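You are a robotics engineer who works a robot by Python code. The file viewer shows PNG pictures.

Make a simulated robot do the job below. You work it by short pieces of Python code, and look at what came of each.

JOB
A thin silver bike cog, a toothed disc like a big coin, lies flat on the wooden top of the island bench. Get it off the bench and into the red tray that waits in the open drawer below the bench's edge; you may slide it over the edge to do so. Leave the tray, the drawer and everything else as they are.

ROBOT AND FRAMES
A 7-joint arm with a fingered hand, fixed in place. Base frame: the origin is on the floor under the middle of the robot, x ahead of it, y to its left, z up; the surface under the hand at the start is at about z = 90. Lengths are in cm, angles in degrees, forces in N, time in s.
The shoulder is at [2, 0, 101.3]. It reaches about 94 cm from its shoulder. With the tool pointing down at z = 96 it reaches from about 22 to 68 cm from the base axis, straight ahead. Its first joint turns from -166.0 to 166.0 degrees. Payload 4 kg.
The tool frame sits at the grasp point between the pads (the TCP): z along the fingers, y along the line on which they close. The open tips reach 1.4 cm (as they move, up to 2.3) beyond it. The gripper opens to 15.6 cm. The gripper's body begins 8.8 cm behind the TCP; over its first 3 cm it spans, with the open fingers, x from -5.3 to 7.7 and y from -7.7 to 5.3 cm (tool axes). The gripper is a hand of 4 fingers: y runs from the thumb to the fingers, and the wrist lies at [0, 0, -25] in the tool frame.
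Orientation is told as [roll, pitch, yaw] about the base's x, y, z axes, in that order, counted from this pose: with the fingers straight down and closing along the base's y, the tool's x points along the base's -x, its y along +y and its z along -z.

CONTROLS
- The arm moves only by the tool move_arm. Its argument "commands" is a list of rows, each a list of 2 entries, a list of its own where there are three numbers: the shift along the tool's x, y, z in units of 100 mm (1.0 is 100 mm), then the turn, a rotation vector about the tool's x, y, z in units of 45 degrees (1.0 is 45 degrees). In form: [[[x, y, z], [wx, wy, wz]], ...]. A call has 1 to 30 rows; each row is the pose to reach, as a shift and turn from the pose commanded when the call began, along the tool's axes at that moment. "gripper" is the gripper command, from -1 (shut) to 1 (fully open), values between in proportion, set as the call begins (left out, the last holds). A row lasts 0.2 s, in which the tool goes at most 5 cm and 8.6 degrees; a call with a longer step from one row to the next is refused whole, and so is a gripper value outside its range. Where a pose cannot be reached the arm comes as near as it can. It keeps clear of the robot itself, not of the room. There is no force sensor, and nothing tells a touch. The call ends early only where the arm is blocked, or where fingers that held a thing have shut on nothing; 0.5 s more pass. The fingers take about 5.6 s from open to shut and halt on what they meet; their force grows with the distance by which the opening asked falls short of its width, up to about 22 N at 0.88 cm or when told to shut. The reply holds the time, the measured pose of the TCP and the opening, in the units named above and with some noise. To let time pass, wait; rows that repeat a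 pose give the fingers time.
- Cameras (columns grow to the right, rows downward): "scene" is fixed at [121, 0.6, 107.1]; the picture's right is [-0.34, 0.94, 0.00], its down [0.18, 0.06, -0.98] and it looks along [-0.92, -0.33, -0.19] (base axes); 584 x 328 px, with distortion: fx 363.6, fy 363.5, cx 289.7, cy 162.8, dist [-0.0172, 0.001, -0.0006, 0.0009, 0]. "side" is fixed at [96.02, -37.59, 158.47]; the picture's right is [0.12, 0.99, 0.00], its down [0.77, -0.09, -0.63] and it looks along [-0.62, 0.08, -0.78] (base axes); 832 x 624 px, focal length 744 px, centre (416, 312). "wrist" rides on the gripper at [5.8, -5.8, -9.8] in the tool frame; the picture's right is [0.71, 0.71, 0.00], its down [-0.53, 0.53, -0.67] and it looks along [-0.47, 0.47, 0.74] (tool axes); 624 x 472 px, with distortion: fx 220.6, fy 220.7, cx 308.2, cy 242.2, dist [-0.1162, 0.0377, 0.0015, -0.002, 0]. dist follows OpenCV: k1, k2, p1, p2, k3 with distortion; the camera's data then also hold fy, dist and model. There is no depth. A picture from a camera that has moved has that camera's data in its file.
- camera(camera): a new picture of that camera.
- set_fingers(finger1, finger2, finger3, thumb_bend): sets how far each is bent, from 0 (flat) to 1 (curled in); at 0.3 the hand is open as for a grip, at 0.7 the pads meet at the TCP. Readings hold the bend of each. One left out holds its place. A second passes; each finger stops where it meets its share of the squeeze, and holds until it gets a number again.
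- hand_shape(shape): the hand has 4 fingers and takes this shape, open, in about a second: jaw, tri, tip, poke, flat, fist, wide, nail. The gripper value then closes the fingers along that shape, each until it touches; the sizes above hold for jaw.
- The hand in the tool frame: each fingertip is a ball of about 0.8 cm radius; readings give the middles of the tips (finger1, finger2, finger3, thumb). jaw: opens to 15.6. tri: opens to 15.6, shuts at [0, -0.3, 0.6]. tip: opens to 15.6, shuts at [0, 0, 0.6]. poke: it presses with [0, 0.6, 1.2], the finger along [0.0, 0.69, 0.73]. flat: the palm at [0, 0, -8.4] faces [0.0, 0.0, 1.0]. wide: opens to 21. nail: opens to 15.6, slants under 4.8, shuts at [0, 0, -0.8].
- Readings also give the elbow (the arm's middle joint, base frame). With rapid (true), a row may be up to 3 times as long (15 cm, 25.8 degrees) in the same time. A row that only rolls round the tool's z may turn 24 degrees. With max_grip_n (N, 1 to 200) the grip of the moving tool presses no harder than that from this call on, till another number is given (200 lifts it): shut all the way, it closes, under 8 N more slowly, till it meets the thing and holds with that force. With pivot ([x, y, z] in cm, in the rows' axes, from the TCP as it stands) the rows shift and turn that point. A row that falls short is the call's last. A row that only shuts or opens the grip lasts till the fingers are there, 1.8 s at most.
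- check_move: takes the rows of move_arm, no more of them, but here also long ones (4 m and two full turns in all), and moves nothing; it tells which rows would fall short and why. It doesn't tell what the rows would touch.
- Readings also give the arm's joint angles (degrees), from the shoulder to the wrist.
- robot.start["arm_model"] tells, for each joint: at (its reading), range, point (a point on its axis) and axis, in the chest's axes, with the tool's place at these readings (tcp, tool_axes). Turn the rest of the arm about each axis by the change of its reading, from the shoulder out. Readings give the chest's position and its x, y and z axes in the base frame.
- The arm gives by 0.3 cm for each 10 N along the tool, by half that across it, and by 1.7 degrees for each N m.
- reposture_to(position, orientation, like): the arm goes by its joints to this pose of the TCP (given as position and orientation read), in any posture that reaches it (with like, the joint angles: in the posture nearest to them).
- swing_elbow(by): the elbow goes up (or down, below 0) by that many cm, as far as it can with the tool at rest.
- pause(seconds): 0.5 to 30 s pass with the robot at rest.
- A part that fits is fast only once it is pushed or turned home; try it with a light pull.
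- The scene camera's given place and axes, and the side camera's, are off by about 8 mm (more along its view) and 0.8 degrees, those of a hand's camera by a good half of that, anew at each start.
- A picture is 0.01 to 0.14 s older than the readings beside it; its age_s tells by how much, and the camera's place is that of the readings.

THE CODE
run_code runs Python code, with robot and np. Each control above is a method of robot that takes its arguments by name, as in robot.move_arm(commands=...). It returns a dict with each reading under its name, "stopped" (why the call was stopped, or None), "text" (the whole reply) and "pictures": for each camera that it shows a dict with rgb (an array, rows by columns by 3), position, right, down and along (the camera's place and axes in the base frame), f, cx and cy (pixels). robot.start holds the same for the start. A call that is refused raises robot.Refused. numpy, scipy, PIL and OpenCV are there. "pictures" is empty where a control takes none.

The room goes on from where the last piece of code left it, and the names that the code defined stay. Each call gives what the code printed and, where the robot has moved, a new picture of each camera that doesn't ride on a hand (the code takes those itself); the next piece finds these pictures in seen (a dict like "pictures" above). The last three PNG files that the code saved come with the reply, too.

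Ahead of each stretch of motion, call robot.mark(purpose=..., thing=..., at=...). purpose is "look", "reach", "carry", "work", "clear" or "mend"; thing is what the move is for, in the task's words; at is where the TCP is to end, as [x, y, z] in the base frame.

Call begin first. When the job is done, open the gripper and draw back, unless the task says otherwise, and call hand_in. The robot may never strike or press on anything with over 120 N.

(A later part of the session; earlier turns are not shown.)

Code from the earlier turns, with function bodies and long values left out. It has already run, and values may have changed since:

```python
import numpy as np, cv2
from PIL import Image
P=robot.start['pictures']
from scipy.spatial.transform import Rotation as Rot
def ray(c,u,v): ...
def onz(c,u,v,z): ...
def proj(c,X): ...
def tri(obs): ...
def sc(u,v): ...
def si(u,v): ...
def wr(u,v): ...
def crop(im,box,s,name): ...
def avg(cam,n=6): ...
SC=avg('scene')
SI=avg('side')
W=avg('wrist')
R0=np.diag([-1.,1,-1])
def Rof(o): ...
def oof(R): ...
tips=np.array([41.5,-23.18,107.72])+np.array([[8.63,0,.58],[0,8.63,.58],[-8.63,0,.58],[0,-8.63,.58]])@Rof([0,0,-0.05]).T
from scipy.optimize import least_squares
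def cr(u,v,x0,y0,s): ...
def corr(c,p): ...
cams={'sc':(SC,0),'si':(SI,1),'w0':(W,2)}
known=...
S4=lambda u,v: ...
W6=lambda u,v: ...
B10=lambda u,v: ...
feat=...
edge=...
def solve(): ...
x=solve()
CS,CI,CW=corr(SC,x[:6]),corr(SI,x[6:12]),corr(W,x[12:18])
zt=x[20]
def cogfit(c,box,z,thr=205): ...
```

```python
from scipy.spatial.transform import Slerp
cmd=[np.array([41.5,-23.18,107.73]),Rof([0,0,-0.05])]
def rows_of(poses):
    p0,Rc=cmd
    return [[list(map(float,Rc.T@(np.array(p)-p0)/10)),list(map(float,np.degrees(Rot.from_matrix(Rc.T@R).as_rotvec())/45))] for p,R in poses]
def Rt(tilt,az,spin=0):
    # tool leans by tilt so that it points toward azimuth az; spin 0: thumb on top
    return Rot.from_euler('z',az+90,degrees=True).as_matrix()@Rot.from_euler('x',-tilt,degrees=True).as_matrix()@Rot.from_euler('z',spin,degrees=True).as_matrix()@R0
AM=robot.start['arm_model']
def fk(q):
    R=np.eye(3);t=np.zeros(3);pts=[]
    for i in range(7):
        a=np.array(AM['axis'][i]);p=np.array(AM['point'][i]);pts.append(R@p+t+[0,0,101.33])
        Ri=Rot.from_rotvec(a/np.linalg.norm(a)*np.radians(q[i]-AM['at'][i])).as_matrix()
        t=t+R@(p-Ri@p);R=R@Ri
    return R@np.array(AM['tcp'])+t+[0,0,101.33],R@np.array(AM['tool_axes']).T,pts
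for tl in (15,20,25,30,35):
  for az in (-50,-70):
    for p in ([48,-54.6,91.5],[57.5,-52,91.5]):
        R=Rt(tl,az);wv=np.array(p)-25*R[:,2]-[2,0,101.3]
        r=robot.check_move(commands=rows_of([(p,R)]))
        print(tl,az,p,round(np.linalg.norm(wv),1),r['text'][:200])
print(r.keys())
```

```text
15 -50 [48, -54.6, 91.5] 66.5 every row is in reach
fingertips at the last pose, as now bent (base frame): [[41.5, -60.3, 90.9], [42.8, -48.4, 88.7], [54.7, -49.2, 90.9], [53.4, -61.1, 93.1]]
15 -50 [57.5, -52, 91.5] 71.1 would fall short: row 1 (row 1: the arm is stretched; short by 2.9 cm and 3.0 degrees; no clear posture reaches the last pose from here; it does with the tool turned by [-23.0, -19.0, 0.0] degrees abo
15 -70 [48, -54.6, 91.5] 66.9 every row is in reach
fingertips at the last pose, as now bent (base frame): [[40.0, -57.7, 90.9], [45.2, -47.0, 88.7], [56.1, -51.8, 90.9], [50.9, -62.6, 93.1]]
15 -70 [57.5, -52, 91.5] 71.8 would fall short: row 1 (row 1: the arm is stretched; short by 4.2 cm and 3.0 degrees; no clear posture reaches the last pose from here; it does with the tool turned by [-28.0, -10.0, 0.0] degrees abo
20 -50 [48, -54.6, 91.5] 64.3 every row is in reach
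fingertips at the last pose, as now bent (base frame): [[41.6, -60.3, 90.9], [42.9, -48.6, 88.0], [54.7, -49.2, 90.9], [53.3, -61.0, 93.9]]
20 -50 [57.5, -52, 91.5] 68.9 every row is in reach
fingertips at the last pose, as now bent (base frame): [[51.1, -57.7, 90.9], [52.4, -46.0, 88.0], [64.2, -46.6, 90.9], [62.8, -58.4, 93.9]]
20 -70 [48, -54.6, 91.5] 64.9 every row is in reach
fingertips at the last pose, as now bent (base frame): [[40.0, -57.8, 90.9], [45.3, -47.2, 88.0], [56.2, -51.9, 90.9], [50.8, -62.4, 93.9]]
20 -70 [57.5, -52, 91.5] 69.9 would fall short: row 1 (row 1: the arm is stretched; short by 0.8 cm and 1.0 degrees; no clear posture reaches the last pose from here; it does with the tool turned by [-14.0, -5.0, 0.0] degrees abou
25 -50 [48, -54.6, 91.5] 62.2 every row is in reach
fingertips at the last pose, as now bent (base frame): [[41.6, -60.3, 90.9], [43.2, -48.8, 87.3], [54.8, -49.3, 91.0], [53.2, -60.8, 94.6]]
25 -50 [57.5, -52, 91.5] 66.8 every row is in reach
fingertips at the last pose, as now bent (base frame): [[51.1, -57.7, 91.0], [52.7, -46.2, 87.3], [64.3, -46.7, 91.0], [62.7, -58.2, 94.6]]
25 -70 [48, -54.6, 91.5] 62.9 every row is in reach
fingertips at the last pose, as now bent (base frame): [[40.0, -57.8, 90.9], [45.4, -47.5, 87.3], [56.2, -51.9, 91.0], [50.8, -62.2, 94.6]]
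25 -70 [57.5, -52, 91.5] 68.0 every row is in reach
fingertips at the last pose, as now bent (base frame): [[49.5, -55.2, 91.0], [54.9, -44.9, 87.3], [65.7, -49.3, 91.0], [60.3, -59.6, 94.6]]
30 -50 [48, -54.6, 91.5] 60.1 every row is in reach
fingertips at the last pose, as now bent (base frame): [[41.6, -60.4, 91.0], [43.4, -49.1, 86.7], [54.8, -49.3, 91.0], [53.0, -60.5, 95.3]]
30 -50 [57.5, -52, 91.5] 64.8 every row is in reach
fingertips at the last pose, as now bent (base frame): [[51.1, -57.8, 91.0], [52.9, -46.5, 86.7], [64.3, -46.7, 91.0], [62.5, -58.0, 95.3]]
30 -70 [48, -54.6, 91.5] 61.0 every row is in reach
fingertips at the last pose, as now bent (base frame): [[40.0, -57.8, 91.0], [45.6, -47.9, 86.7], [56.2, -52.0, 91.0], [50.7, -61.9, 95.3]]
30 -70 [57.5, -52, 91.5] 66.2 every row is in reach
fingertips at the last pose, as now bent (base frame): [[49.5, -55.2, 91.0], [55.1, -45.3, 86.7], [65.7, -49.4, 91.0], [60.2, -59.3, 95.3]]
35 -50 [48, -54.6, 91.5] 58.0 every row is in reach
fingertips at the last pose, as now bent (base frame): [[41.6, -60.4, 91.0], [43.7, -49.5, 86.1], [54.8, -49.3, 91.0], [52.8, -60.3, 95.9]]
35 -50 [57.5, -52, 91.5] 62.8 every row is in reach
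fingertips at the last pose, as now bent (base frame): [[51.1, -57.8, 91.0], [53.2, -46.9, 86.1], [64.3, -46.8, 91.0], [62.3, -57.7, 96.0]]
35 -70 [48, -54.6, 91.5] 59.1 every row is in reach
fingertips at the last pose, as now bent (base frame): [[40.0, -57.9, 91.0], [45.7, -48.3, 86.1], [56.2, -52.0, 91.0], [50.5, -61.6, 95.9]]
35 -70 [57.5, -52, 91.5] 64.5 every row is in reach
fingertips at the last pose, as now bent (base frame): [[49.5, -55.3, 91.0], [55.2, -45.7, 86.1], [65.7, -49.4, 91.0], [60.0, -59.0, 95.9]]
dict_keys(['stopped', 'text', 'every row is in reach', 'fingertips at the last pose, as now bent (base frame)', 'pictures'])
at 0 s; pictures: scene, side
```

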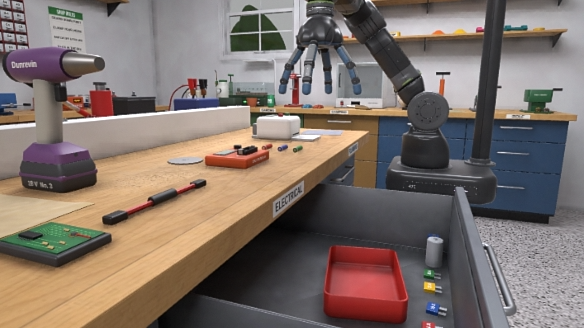

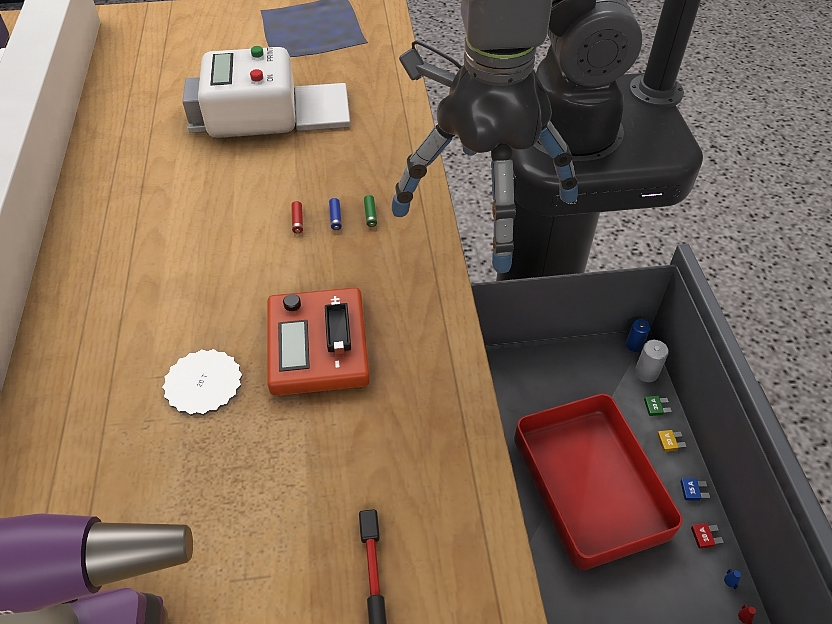

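```python
robot.mark(purpose='reach',thing='bike cog',at=[48.0,-54.6,91.7])
r=robot.hand_shape(shape='poke');print(r['text'])
a=avg('scene',4);b=avg('side',2);c=avg('wrist',2)
crop(a['rgb'],(265,0,375,105),10,'a.png');crop(b['rgb'],(380,40,620,290),4,'b.png');crop(c['rgb'],(0,0,624,472),2,'c.png')
```

```text
clock: 1.6
position: [41.53, -23.13, 107.76]
orientation: [0.0, 0.0, -0.1]
width: 0.01
shape: poke
bend: [0.77, 0.75, 0.77, 0.91]
fingertips: [[2.26, -0.02, -3.05], [-0.05, 2.32, -2.9], [-2.19, 0.02, -3.07], [-0.02, 0.14, 0.52]]
joint angles: [-89.1, -37.2, -88.6, 86.2, 142.7, -93.8, 88.0]
elbow: [5.26, -19.65, 127.29]
chest position: [-0.12, -0.11, 101.36]
chest axes: [[1.0, 0.0, 0.0], [0.0, 1.0, 0.0], [0.0, 0.0, 1.0]]
at 2 s; pictures: scene, side, a.png, b.png, c.png
```

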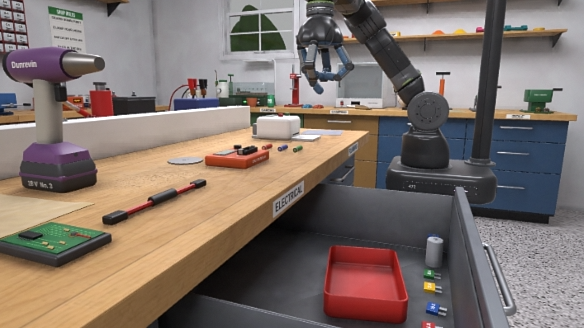

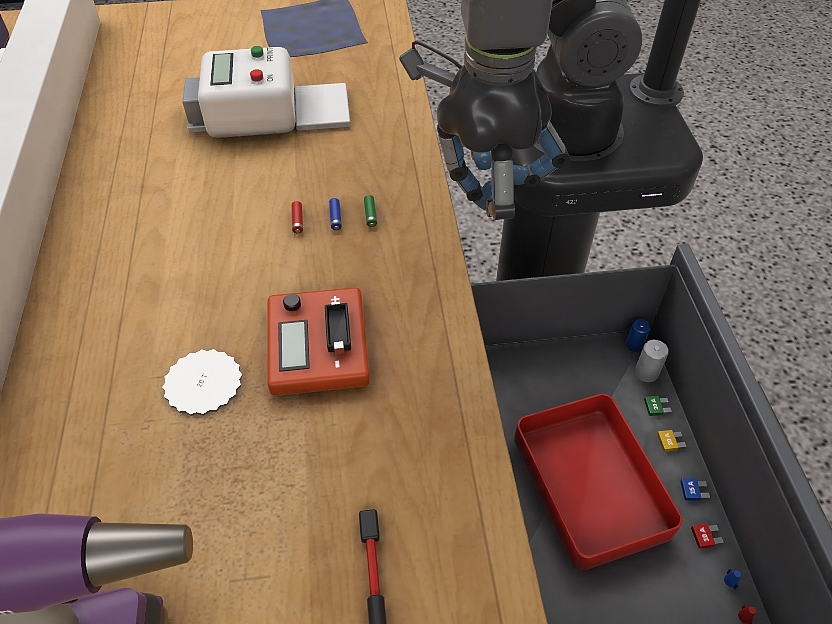

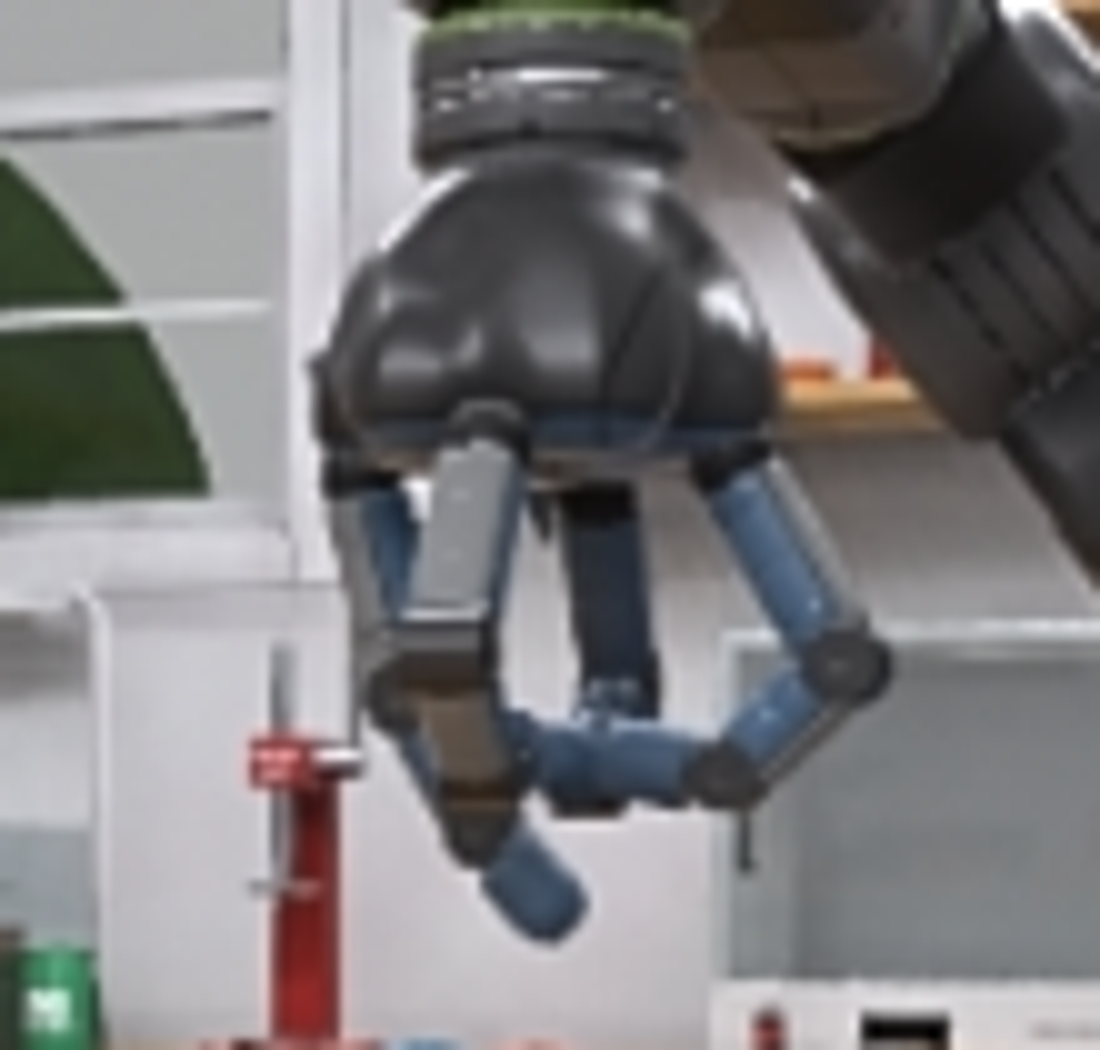

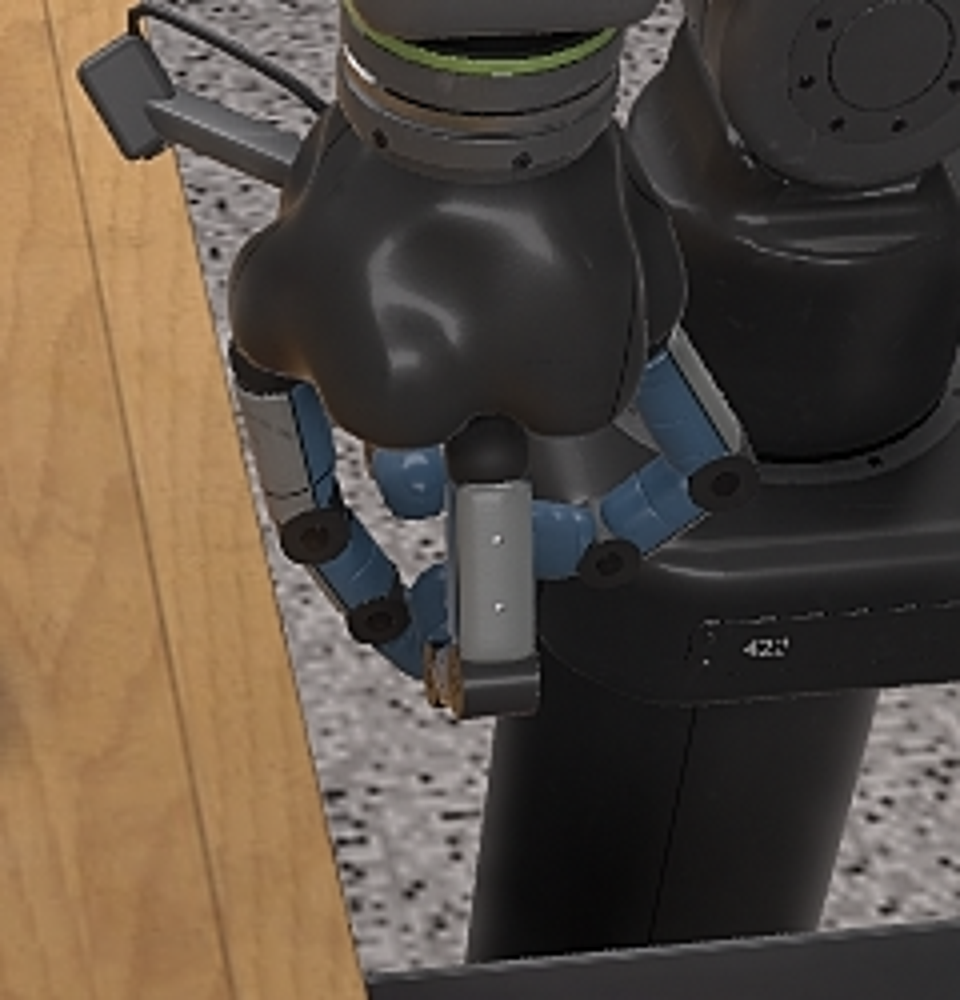

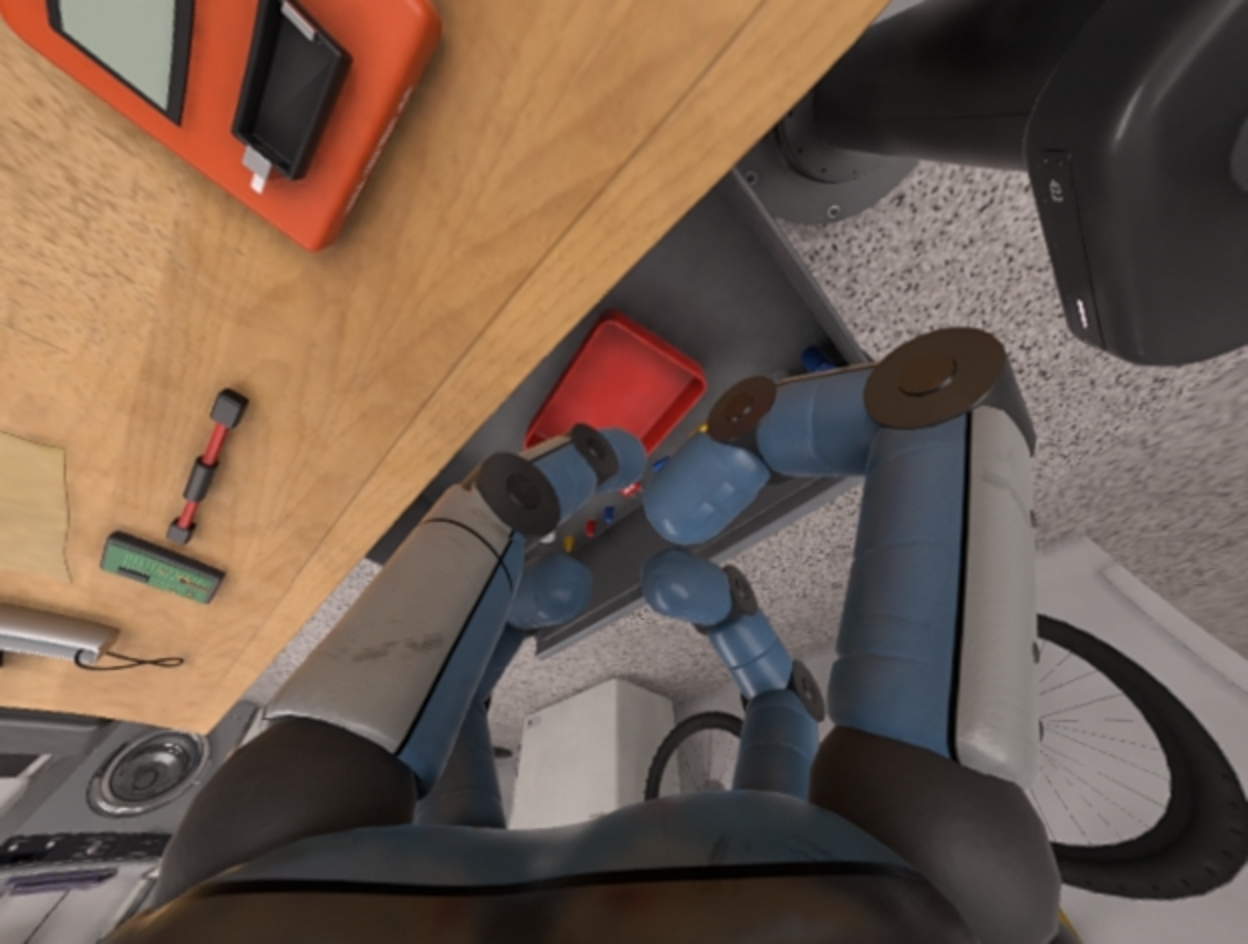

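```python
TIP=np.array([0,0.1,0.55])
def Rl(tilt,az,yaw=0):
    a=np.radians(az); ax=np.array([np.sin(a),-np.cos(a),0])
    return Rot.from_rotvec(ax*np.radians(tilt)).as_matrix()@Rot.from_euler('z',yaw,degrees=True).as_matrix()@R0
print(Rl(25,-90)[:,2],Rt(25,-90)[:,2],Rl(25,0)[:,2])
def handpts():
    L=[]
    for d in([1,0],[0,1],[-1,0]):
        ch=[(2.25,-3.0,.85),(4.4,-2.5,1.0),(7,-5,1.2),(4.2,-9.5,1.2)]
        for a,b in zip(ch,ch[1:]):
            for t in np.linspace(0,1,6):
                q=np.array(a)*(1-t)+np.array(b)*t;L.append([d[0]*q[0],d[1]*q[0],q[1],q[2]])
    L.append([6.5,-6.5,-11,3])
    for z in range(-12,-30,-3):L.append([0,0,z,6])
    return np.array(L)
HP=handpts()
boxes={'tester':([38.3,-47.4,90],[51,-36.3,92.75]),'holder':([40.5,-40.7,90],[48.5,-37.8,94.2]),'knob':([39.5,-45.4,90],[41.6,-43.2,93.7]),'conn':([65.3,-39,90],[86,-36.5,91.6]),'gun':([72,-72,90],[80,-49,116]),'top':([-30,-76,86],[120,-23,90.06])}
def clear(p,R):
    X=p+HP[:,:3]@R.T
    return {k:round(float((np.linalg.norm(np.maximum(0,np.maximum(lo-X,X-hi)),axis=1)-HP[:,3]).min()),1) for k,(lo,hi) in ((k,map(np.array,v)) for k,v in boxes.items())}
way=[((48.05,-54.6),18,-30),((52,-54.3),23,-35),((55.5,-53),26,-45),((57.7,-50),26,-57),((58.2,-46),25,-70),((58.2,-40),25,-82),((58.2,-33),25,-90),((58,-24.2),25,-90)]
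for xy,tl,az in way:
    R=Rl(tl,az);p=np.r_[xy,91.1]-R@TIP
    print(xy,round(np.linalg.norm(p-25*R[:,2]-[2,0,101.3]),1),clear(p,R))
print(robot.check_move(commands=rows_of([(np.r_[xy,91.1]-Rl(tl,az)@TIP,Rl(tl,az)) for xy,tl,az in way]+[([58,-18,92],Rl(50,-90)),([58,-21,90.2],Rl(80,-90)),([58,-12,93],Rl(70,-80)),([55,-9.5,85],Rt(50,-30)),([55,-9.5,75],Rt(45,0))]))['text'])
```

```text
[ 2.58779051e-17 -4.22618262e-01 -9.06307787e-01] [ 0.         -0.42261826 -0.90630779] [ 0.42261826  0.         -0.90630779]
(48.05, -54.6) 65.7 {'tester': 0.8, 'holder': 5.1, 'knob': 4.4, 'conn': 18.9, 'gun': 17.5, 'top': 1.8}
(52, -54.3) 65.5 {'tester': 0.1, 'holder': 4.8, 'knob': 6.6, 'conn': 15.6, 'gun': 14.0, 'top': 1.5}
(55.5, -53) 65.4 {'tester': 2.2, 'holder': 5.7, 'knob': 7.2, 'conn': 11.6, 'gun': 10.4, 'top': 1.4}
(57.7, -50) 65.4 {'tester': 0.5, 'holder': 5.3, 'knob': 7.4, 'conn': 8.0, 'gun': 7.7, 'top': 1.2}
(58.2, -46) 64.9 {'tester': 0.7, 'holder': 2.8, 'knob': 7.8, 'conn': 6.0, 'gun': 8.1, 'top': 1.1}
(58.2, -40) 63.4 {'tester': 1.2, 'holder': 1.6, 'knob': 9.7, 'conn': 2.8, 'gun': 12.2, 'top': 1.0}
(58.2, -33) 61.8 {'tester': 4.4, 'holder': 6.6, 'knob': 14.3, 'conn': 4.9, 'gun': 18.3, 'top': 1.0}
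(58, -24.2) 59.1 {'tester': 12.6, 'holder': 13.4, 'knob': 20.1, 'conn': 13.0, 'gun': 26.7, 'top': 2.8}
every row is in reach
fingertips at the last pose, as now bent (base frame): [[52.8, -11.7, 77.2], [51.3, -9.5, 75.4], [52.8, -7.3, 77.2], [55.3, -9.5, 74.6]]
at 2 s; pictures: scene, side
```

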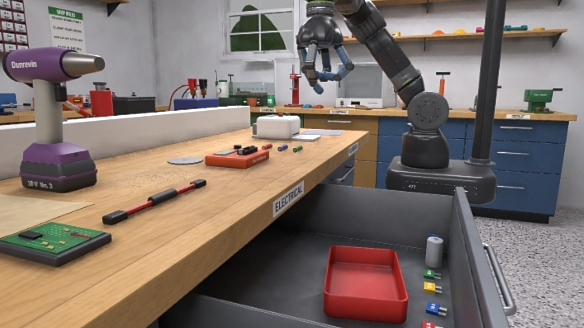

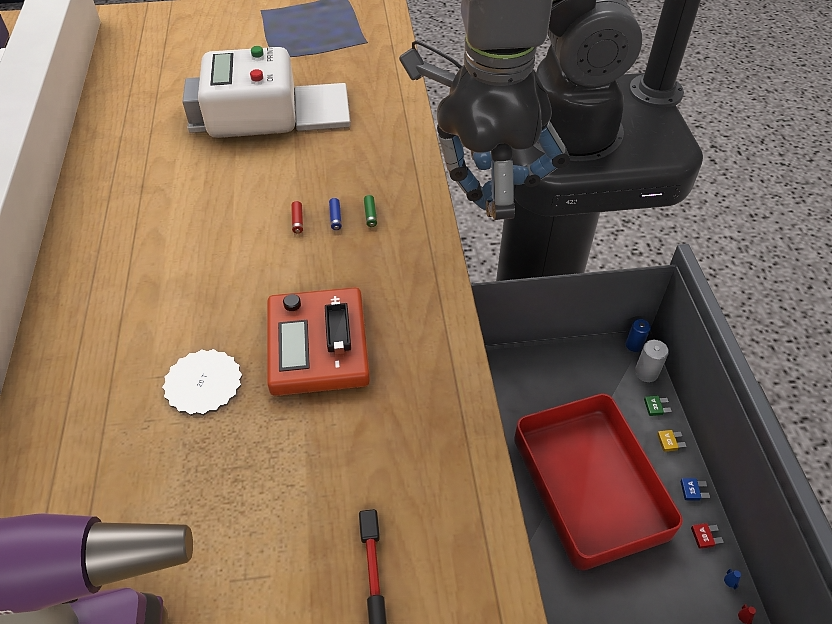

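```python
from scipy.interpolate import PchipInterpolator
way=[((48.05,-54.6),18,-15),((52,-54.8),24,-15),((55.8,-53.6),26,-36),((58,-50.5),26,-62),((58.5,-46),24,-80),((58.5,-40),24,-90),((58.2,-33),25,-90),((57.5,-24.2),27,-90)]
def slidefn(way):
    A=np.array([[*xy,t,a] for xy,t,a in way]);s=np.r_[0,np.cumsum(np.linalg.norm(np.diff(A[:,:2],axis=0),axis=1))]
    return PchipInterpolator(s,A),s
F,ss=slidefn(way)
for s in np.arange(0,ss[-1],1.5):
    a=F(s);R=Rl(a[2],a[3]);p=np.r_[a[:2],91.1]-R@TIP
    cg=[round(float(np.linalg.norm(np.maximum(0,np.maximum(np.array(boxes[k][0][:2])-a[:2],a[:2]-boxes[k][1][:2])))-4.35),1) for k in('tester','conn')]
    print(a.round(1),round(np.linalg.norm(p-25*R[:,2]-[2,0,101.3]),1),cg,clear(p,R))
```

```text
[ 48.  -54.6  18.  -15. ] 66.7 [2.9, 18.9] {'tester': 1.3, 'holder': 5.6, 'knob': 4.4, 'conn': 19.5, 'gun': 17.7, 'top': 1.6}
[ 49.6 -54.8  20.8 -15. ] 66.7 [3.0, 17.9] {'tester': 1.2, 'holder': 5.6, 'knob': 5.6, 'conn': 18.6, 'gun': 16.6, 'top': 1.4}
[ 51.1 -54.8  23.1 -15. ] 66.8 [3.0, 16.9] {'tester': 1.1, 'holder': 5.6, 'knob': 6.8, 'conn': 17.4, 'gun': 15.4, 'top': 1.2}
[ 52.5 -54.8  24.4 -15.7] 67.1 [3.2, 15.9] {'tester': 1.0, 'holder': 5.8, 'knob': 7.4, 'conn': 16.2, 'gun': 14.0, 'top': 1.1}
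[ 54.1 -54.4  25.4 -22.9] 66.7 [3.3, 14.7] {'tester': 1.0, 'holder': 5.8, 'knob': 7.5, 'conn': 14.4, 'gun': 12.5, 'top': 1.1}
[ 55.5 -53.8  26.  -33.2] 66.3 [3.4, 13.4] {'tester': 2.0, 'holder': 6.1, 'knob': 7.8, 'conn': 12.5, 'gun': 10.9, 'top': 1.2}
[ 56.6 -53.   26.  -43.1] 66.2 [3.5, 12.1] {'tester': 3.1, 'holder': 6.5, 'knob': 7.9, 'conn': 10.7, 'gun': 9.4, 'top': 1.4}
[ 57.5 -51.7  26.  -54.3] 66.2 [3.5, 10.5] {'tester': 1.9, 'holder': 6.0, 'knob': 7.9, 'conn': 8.8, 'gun': 7.9, 'top': 1.3}
[ 58.  -50.3  26.  -63.3] 66.3 [3.3, 9.0] {'tester': 0.8, 'holder': 5.8, 'knob': 7.9, 'conn': 7.5, 'gun': 7.1, 'top': 1.1}
[ 58.3 -48.8  25.3 -70.4] 66.5 [3.1, 7.7] {'tester': 0.7, 'holder': 5.4, 'knob': 8.0, 'conn': 6.7, 'gun': 6.8, 'top': 1.1}
[ 58.5 -47.3  24.4 -76.3] 66.8 [3.1, 6.4] {'tester': 1.1, 'holder': 4.2, 'knob': 8.3, 'conn': 6.2, 'gun': 7.0, 'top': 1.1}
[ 58.5 -45.8  24.  -80.6] 66.7 [3.2, 5.2] {'tester': 1.4, 'holder': 3.1, 'knob': 8.6, 'conn': 5.4, 'gun': 7.6, 'top': 1.1}
[ 58.5 -44.3  24.  -84.1] 66.4 [3.2, 4.3] {'tester': 1.5, 'holder': 2.4, 'knob': 8.8, 'conn': 4.2, 'gun': 8.5, 'top': 1.1}
[ 58.5 -42.8  24.  -87.2] 66.1 [3.2, 3.4] {'tester': 1.7, 'holder': 2.2, 'knob': 9.2, 'conn': 3.2, 'gun': 9.5, 'top': 1.1}
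[ 58.5 -41.3  24.  -89.4] 65.7 [3.2, 2.8] {'tester': 1.8, 'holder': 2.4, 'knob': 9.8, 'conn': 2.5, 'gun': 10.7, 'top': 1.1}
[ 58.5 -39.8  24.  -90. ] 65.1 [3.1, 2.5] {'tester': 1.9, 'holder': 2.4, 'knob': 10.4, 'conn': 2.3, 'gun': 11.9, 'top': 1.1}
[ 58.5 -38.3  24.1 -90. ] 64.4 [3.1, 2.5] {'tester': 1.8, 'holder': 2.8, 'knob': 11.2, 'conn': 2.3, 'gun': 13.3, 'top': 1.1}
[ 58.4 -36.8  24.3 -90. ] 63.6 [3.1, 2.5] {'tester': 2.0, 'holder': 3.6, 'knob': 12.1, 'conn': 2.5, 'gun': 14.7, 'top': 1.1}
[ 58.3 -35.3  24.6 -90. ] 62.9 [3.1, 2.7] {'tester': 2.7, 'holder': 4.7, 'knob': 13.1, 'conn': 3.2, 'gun': 16.1, 'top': 1.0}
[ 58.2 -33.8  24.9 -90. ] 62.2 [3.3, 3.2] {'tester': 3.8, 'holder': 5.9, 'knob': 13.9, 'conn': 4.3, 'gun': 17.5, 'top': 1.0}
[ 58.2 -32.3  25.1 -90. ] 61.5 [3.9, 3.9] {'tester': 5.0, 'holder': 7.2, 'knob': 14.7, 'conn': 5.5, 'gun': 19.0, 'top': 1.0}
[ 58.1 -30.8  25.4 -90. ] 60.9 [4.6, 4.9] {'tester': 6.3, 'holder': 8.5, 'knob': 15.5, 'conn': 6.8, 'gun': 20.5, 'top': 0.9}
[ 58.  -29.3  25.7 -90. ] 60.3 [5.5, 5.9] {'tester': 7.7, 'holder': 9.9, 'knob': 16.5, 'conn': 8.2, 'gun': 21.9, 'top': 0.9}
[ 57.8 -27.8  26.1 -90. ] 59.6 [6.6, 7.1] {'tester': 9.1, 'holder': 11.0, 'knob': 17.5, 'conn': 9.7, 'gun': 23.4, 'top': 0.9}
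[ 57.7 -26.3  26.4 -90. ] 59.1 [7.7, 8.4] {'tester': 10.6, 'holder': 12.0, 'knob': 18.6, 'conn': 11.1, 'gun': 24.9, 'top': 1.7}
[ 57.6 -24.8  26.8 -90. ] 58.5 [8.9, 9.7] {'tester': 12.0, 'holder': 13.2, 'knob': 19.8, 'conn': 12.6, 'gun': 26.4, 'top': 2.7}
at 2 s; pictures: none, as the robot has not moved
```

```python
def path(keys,step=3.0,ang=6.0,ease=True):
    K=[(cmd[0],cmd[1])]+[(np.array(p,float),R) for p,R in keys]
    d=[max(np.linalg.norm(b[0]-a[0])/step,np.degrees(Rot.from_matrix(a[1].T@b[1]).magnitude())/ang,1e-3) for a,b in zip(K,K[1:])]
    s=np.r_[0,np.cumsum(d)]
    Pf=PchipInterpolator(s,np.array([k[0] for k in K]));Rf=Slerp(s,Rot.from_matrix([k[1] for k in K]))
    n=int(np.ceil(s[-1]))+(2 if ease else 0)
    w=np.ones(n)
    if ease and n>=4: w[0]=w[-1]=.3;w[1]=w[-2]=.7
    T=np.clip(np.cumsum(w)/w.sum()*s[-1],0,s[-1])
    return [(Pf(t),Rf(t).as_matrix()) for t in T]
def go(poses,**kw):
    r=robot.move_arm(commands=rows_of(poses),**kw)
    cmd[0],cmd[1]=np.array(poses[-1][0],float),poses[-1][1]
    print(len(poses),'rows; stopped',r['stopped'],'| cmd',cmd[0].round(2),oof(cmd[1]).round(1),'| got',r['position'],r['orientation'],'w',r['width'])
    print('  tips',r['fingertips'],'bend',r['bend'],'q',r['joint angles'],'elbow',r['elbow'])
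    return r
R=Rl(18,-15)
robot.mark(purpose='reach',thing='bike cog',at=[47.9,-54.6,94.1])
r=go(path([(np.array([47,-50.5,100])-R@TIP,R),(np.array([48.05,-54.6,93.6])-R@TIP,R)],step=3.5))
W1=avg('wrist',4);S1=avg('scene',4);I1=avg('side',3)
crop(S1['rgb'],(140,110,290,190),9,'a.png');crop(I1['rgb'],(100,250,340,450),5,'b.png');crop(W1['rgb'],(0,0,624,472),2,'c.png')
```

```text
13 rows; stopped None | cmd [ 47.88 -54.66  94.13] [ -4.8 -17.4   0.7] | got [47.83, -54.67, 94.07] [-4.7, -17.3, 0.5] w 0.01
  tips [[2.27, -0.01, -3.2], [-0.02, 2.22, -3.25], [-2.37, 0.02, -3.19], [0.05, -0.02, 0.73]] bend [0.76, 0.76, 0.76, 0.91] q [-104.7, -69.0, -104.6, 40.8, 120.8, -80.0, 54.2] elbow [13.58, -28.9, 112.05]
at 5 s; pictures: scene, side, a.png, b.png, c.png
```

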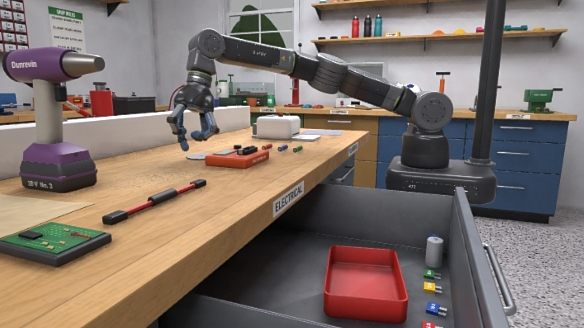

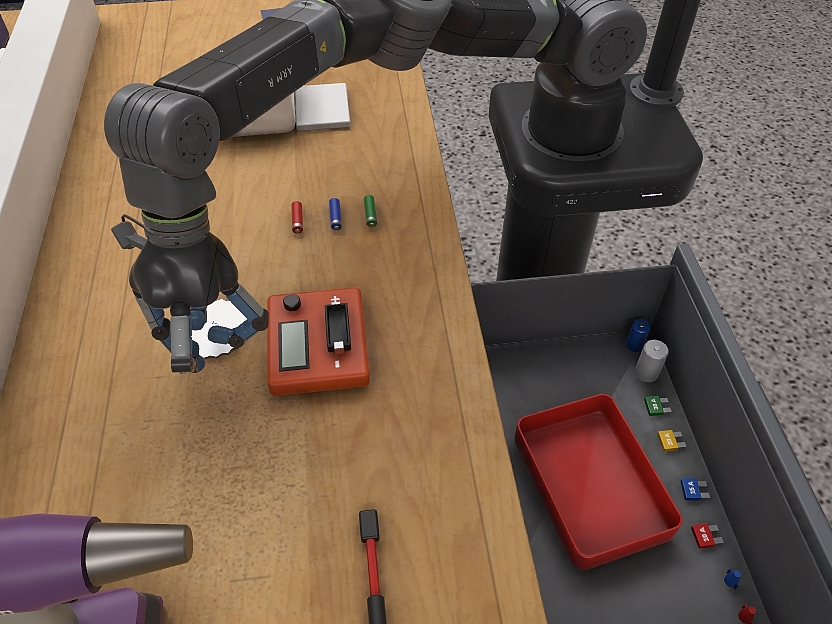

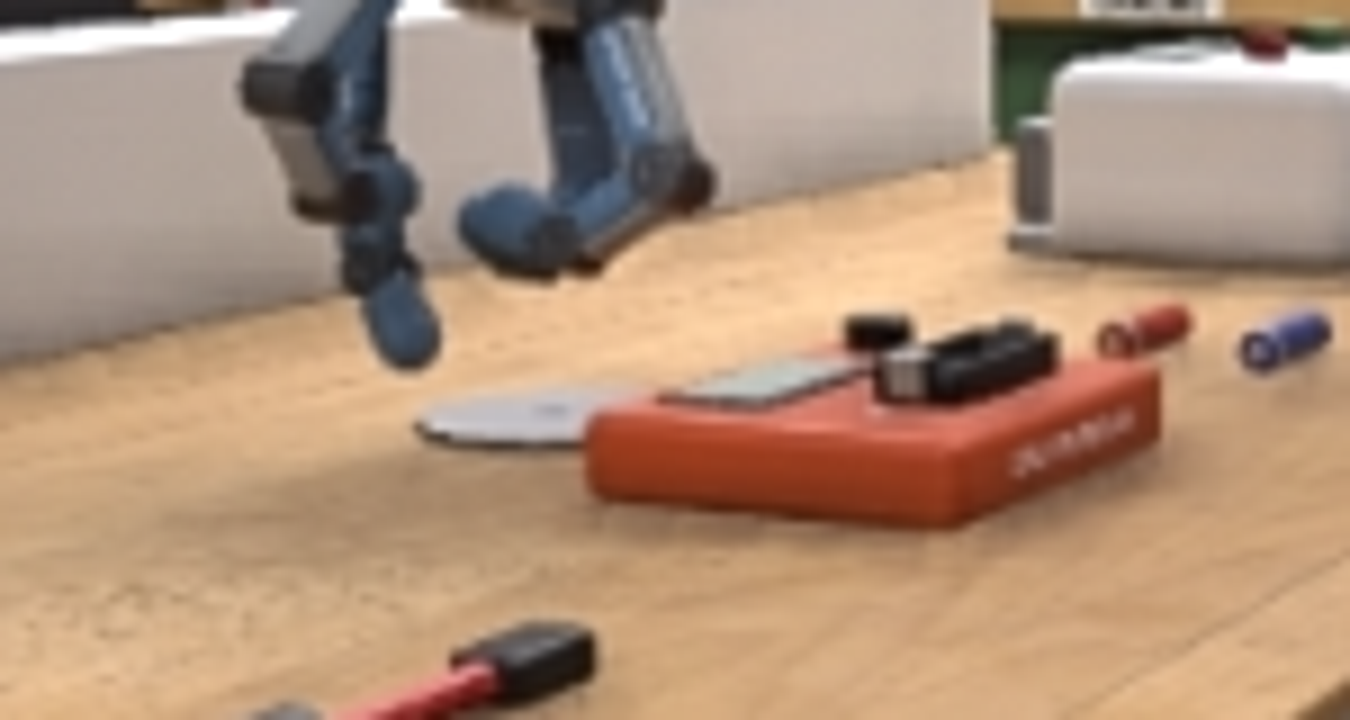

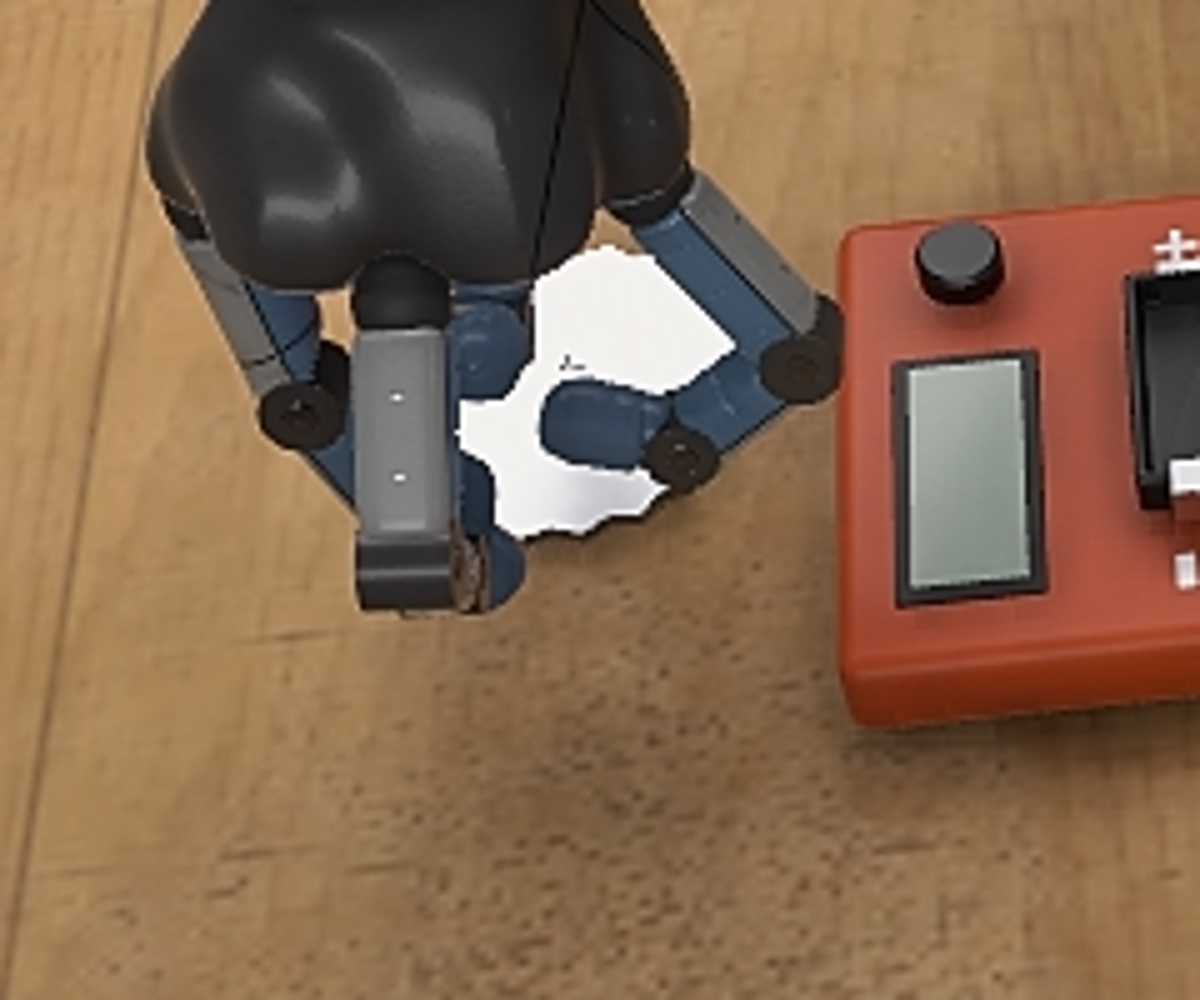

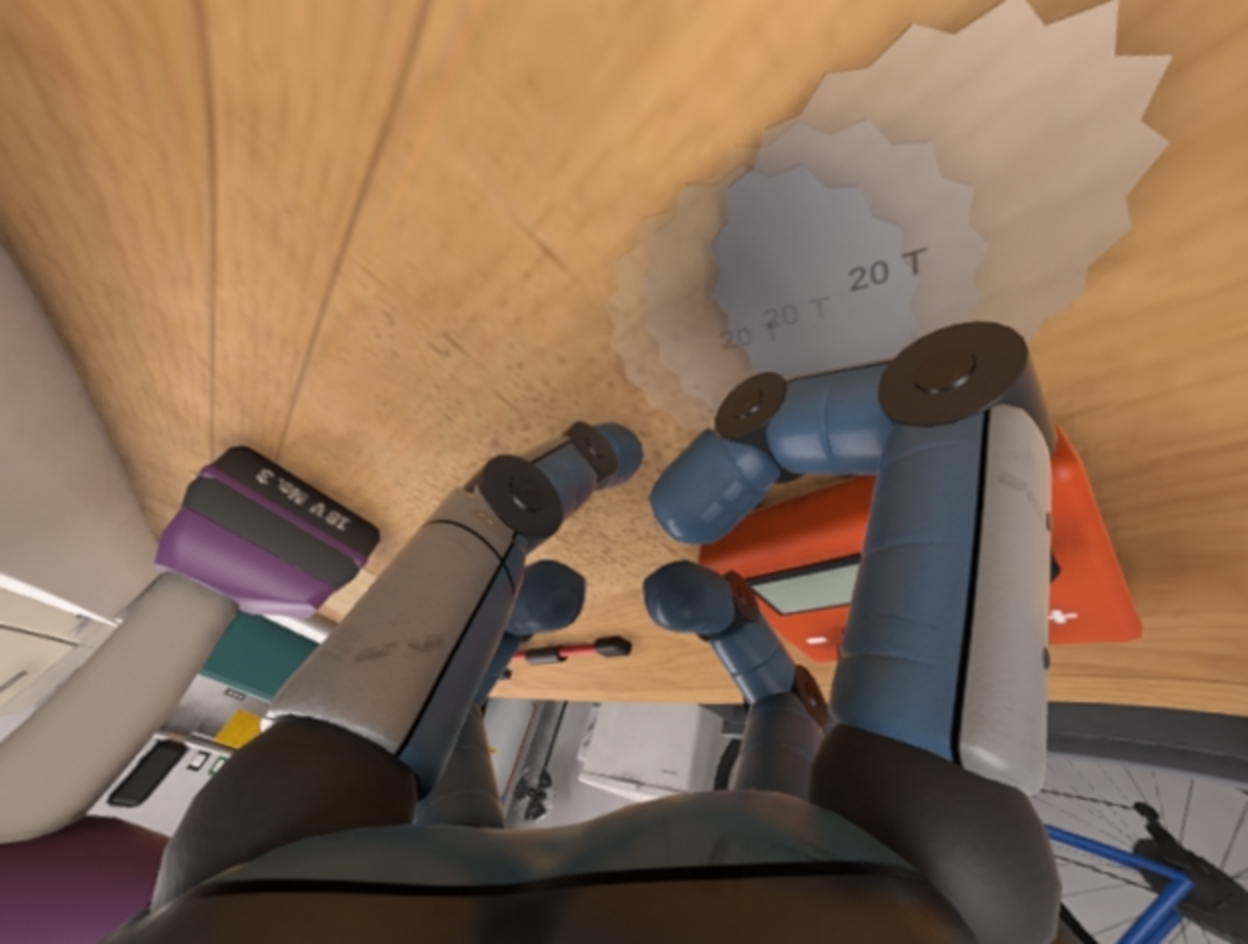

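```python
L=[robot.camera(camera='wrist')['pictures']['wrist'] for _ in range(4)]
print([round(float(np.abs(cv2.blur(l['rgb'].astype(float),(5,5))-cv2.blur(L[0]['rgb'].astype(float),(5,5))).max()),1) for l in L])
W1=avg('wrist',4);S1=avg('scene',4);I1=avg('side',3)
print({a:b for a,b in W1.items() if a!='rgb'})
crop(S1['rgb'],(140,110,290,190),9,'a.png');crop(I1['rgb'],(100,250,340,450),5,'b.png');crop(W1['rgb'],(0,0,624,472),2,'c.png')
```

```text
[0.0, 10.8, 18.6, 1.8]
{'position': array([ 39.34, -59.85, 102.16]), 'right': array([-0.6644,  0.6986, -0.2659]), 'down': array([0.313 , 0.583 , 0.7497]), 'along': array([ 0.6787,  0.4149, -0.606 ]), 'f': 220.6, 'cx': 308.2, 'cy': 242.2, 'fy': 220.7, 'dist': array([-0.1162,  0.0377,  0.0015, -0.002 ,  0.    ]), 'model': 'radial', 'age_s': 0.044}
at 5 s; pictures: a.png, b.png, c.png
```

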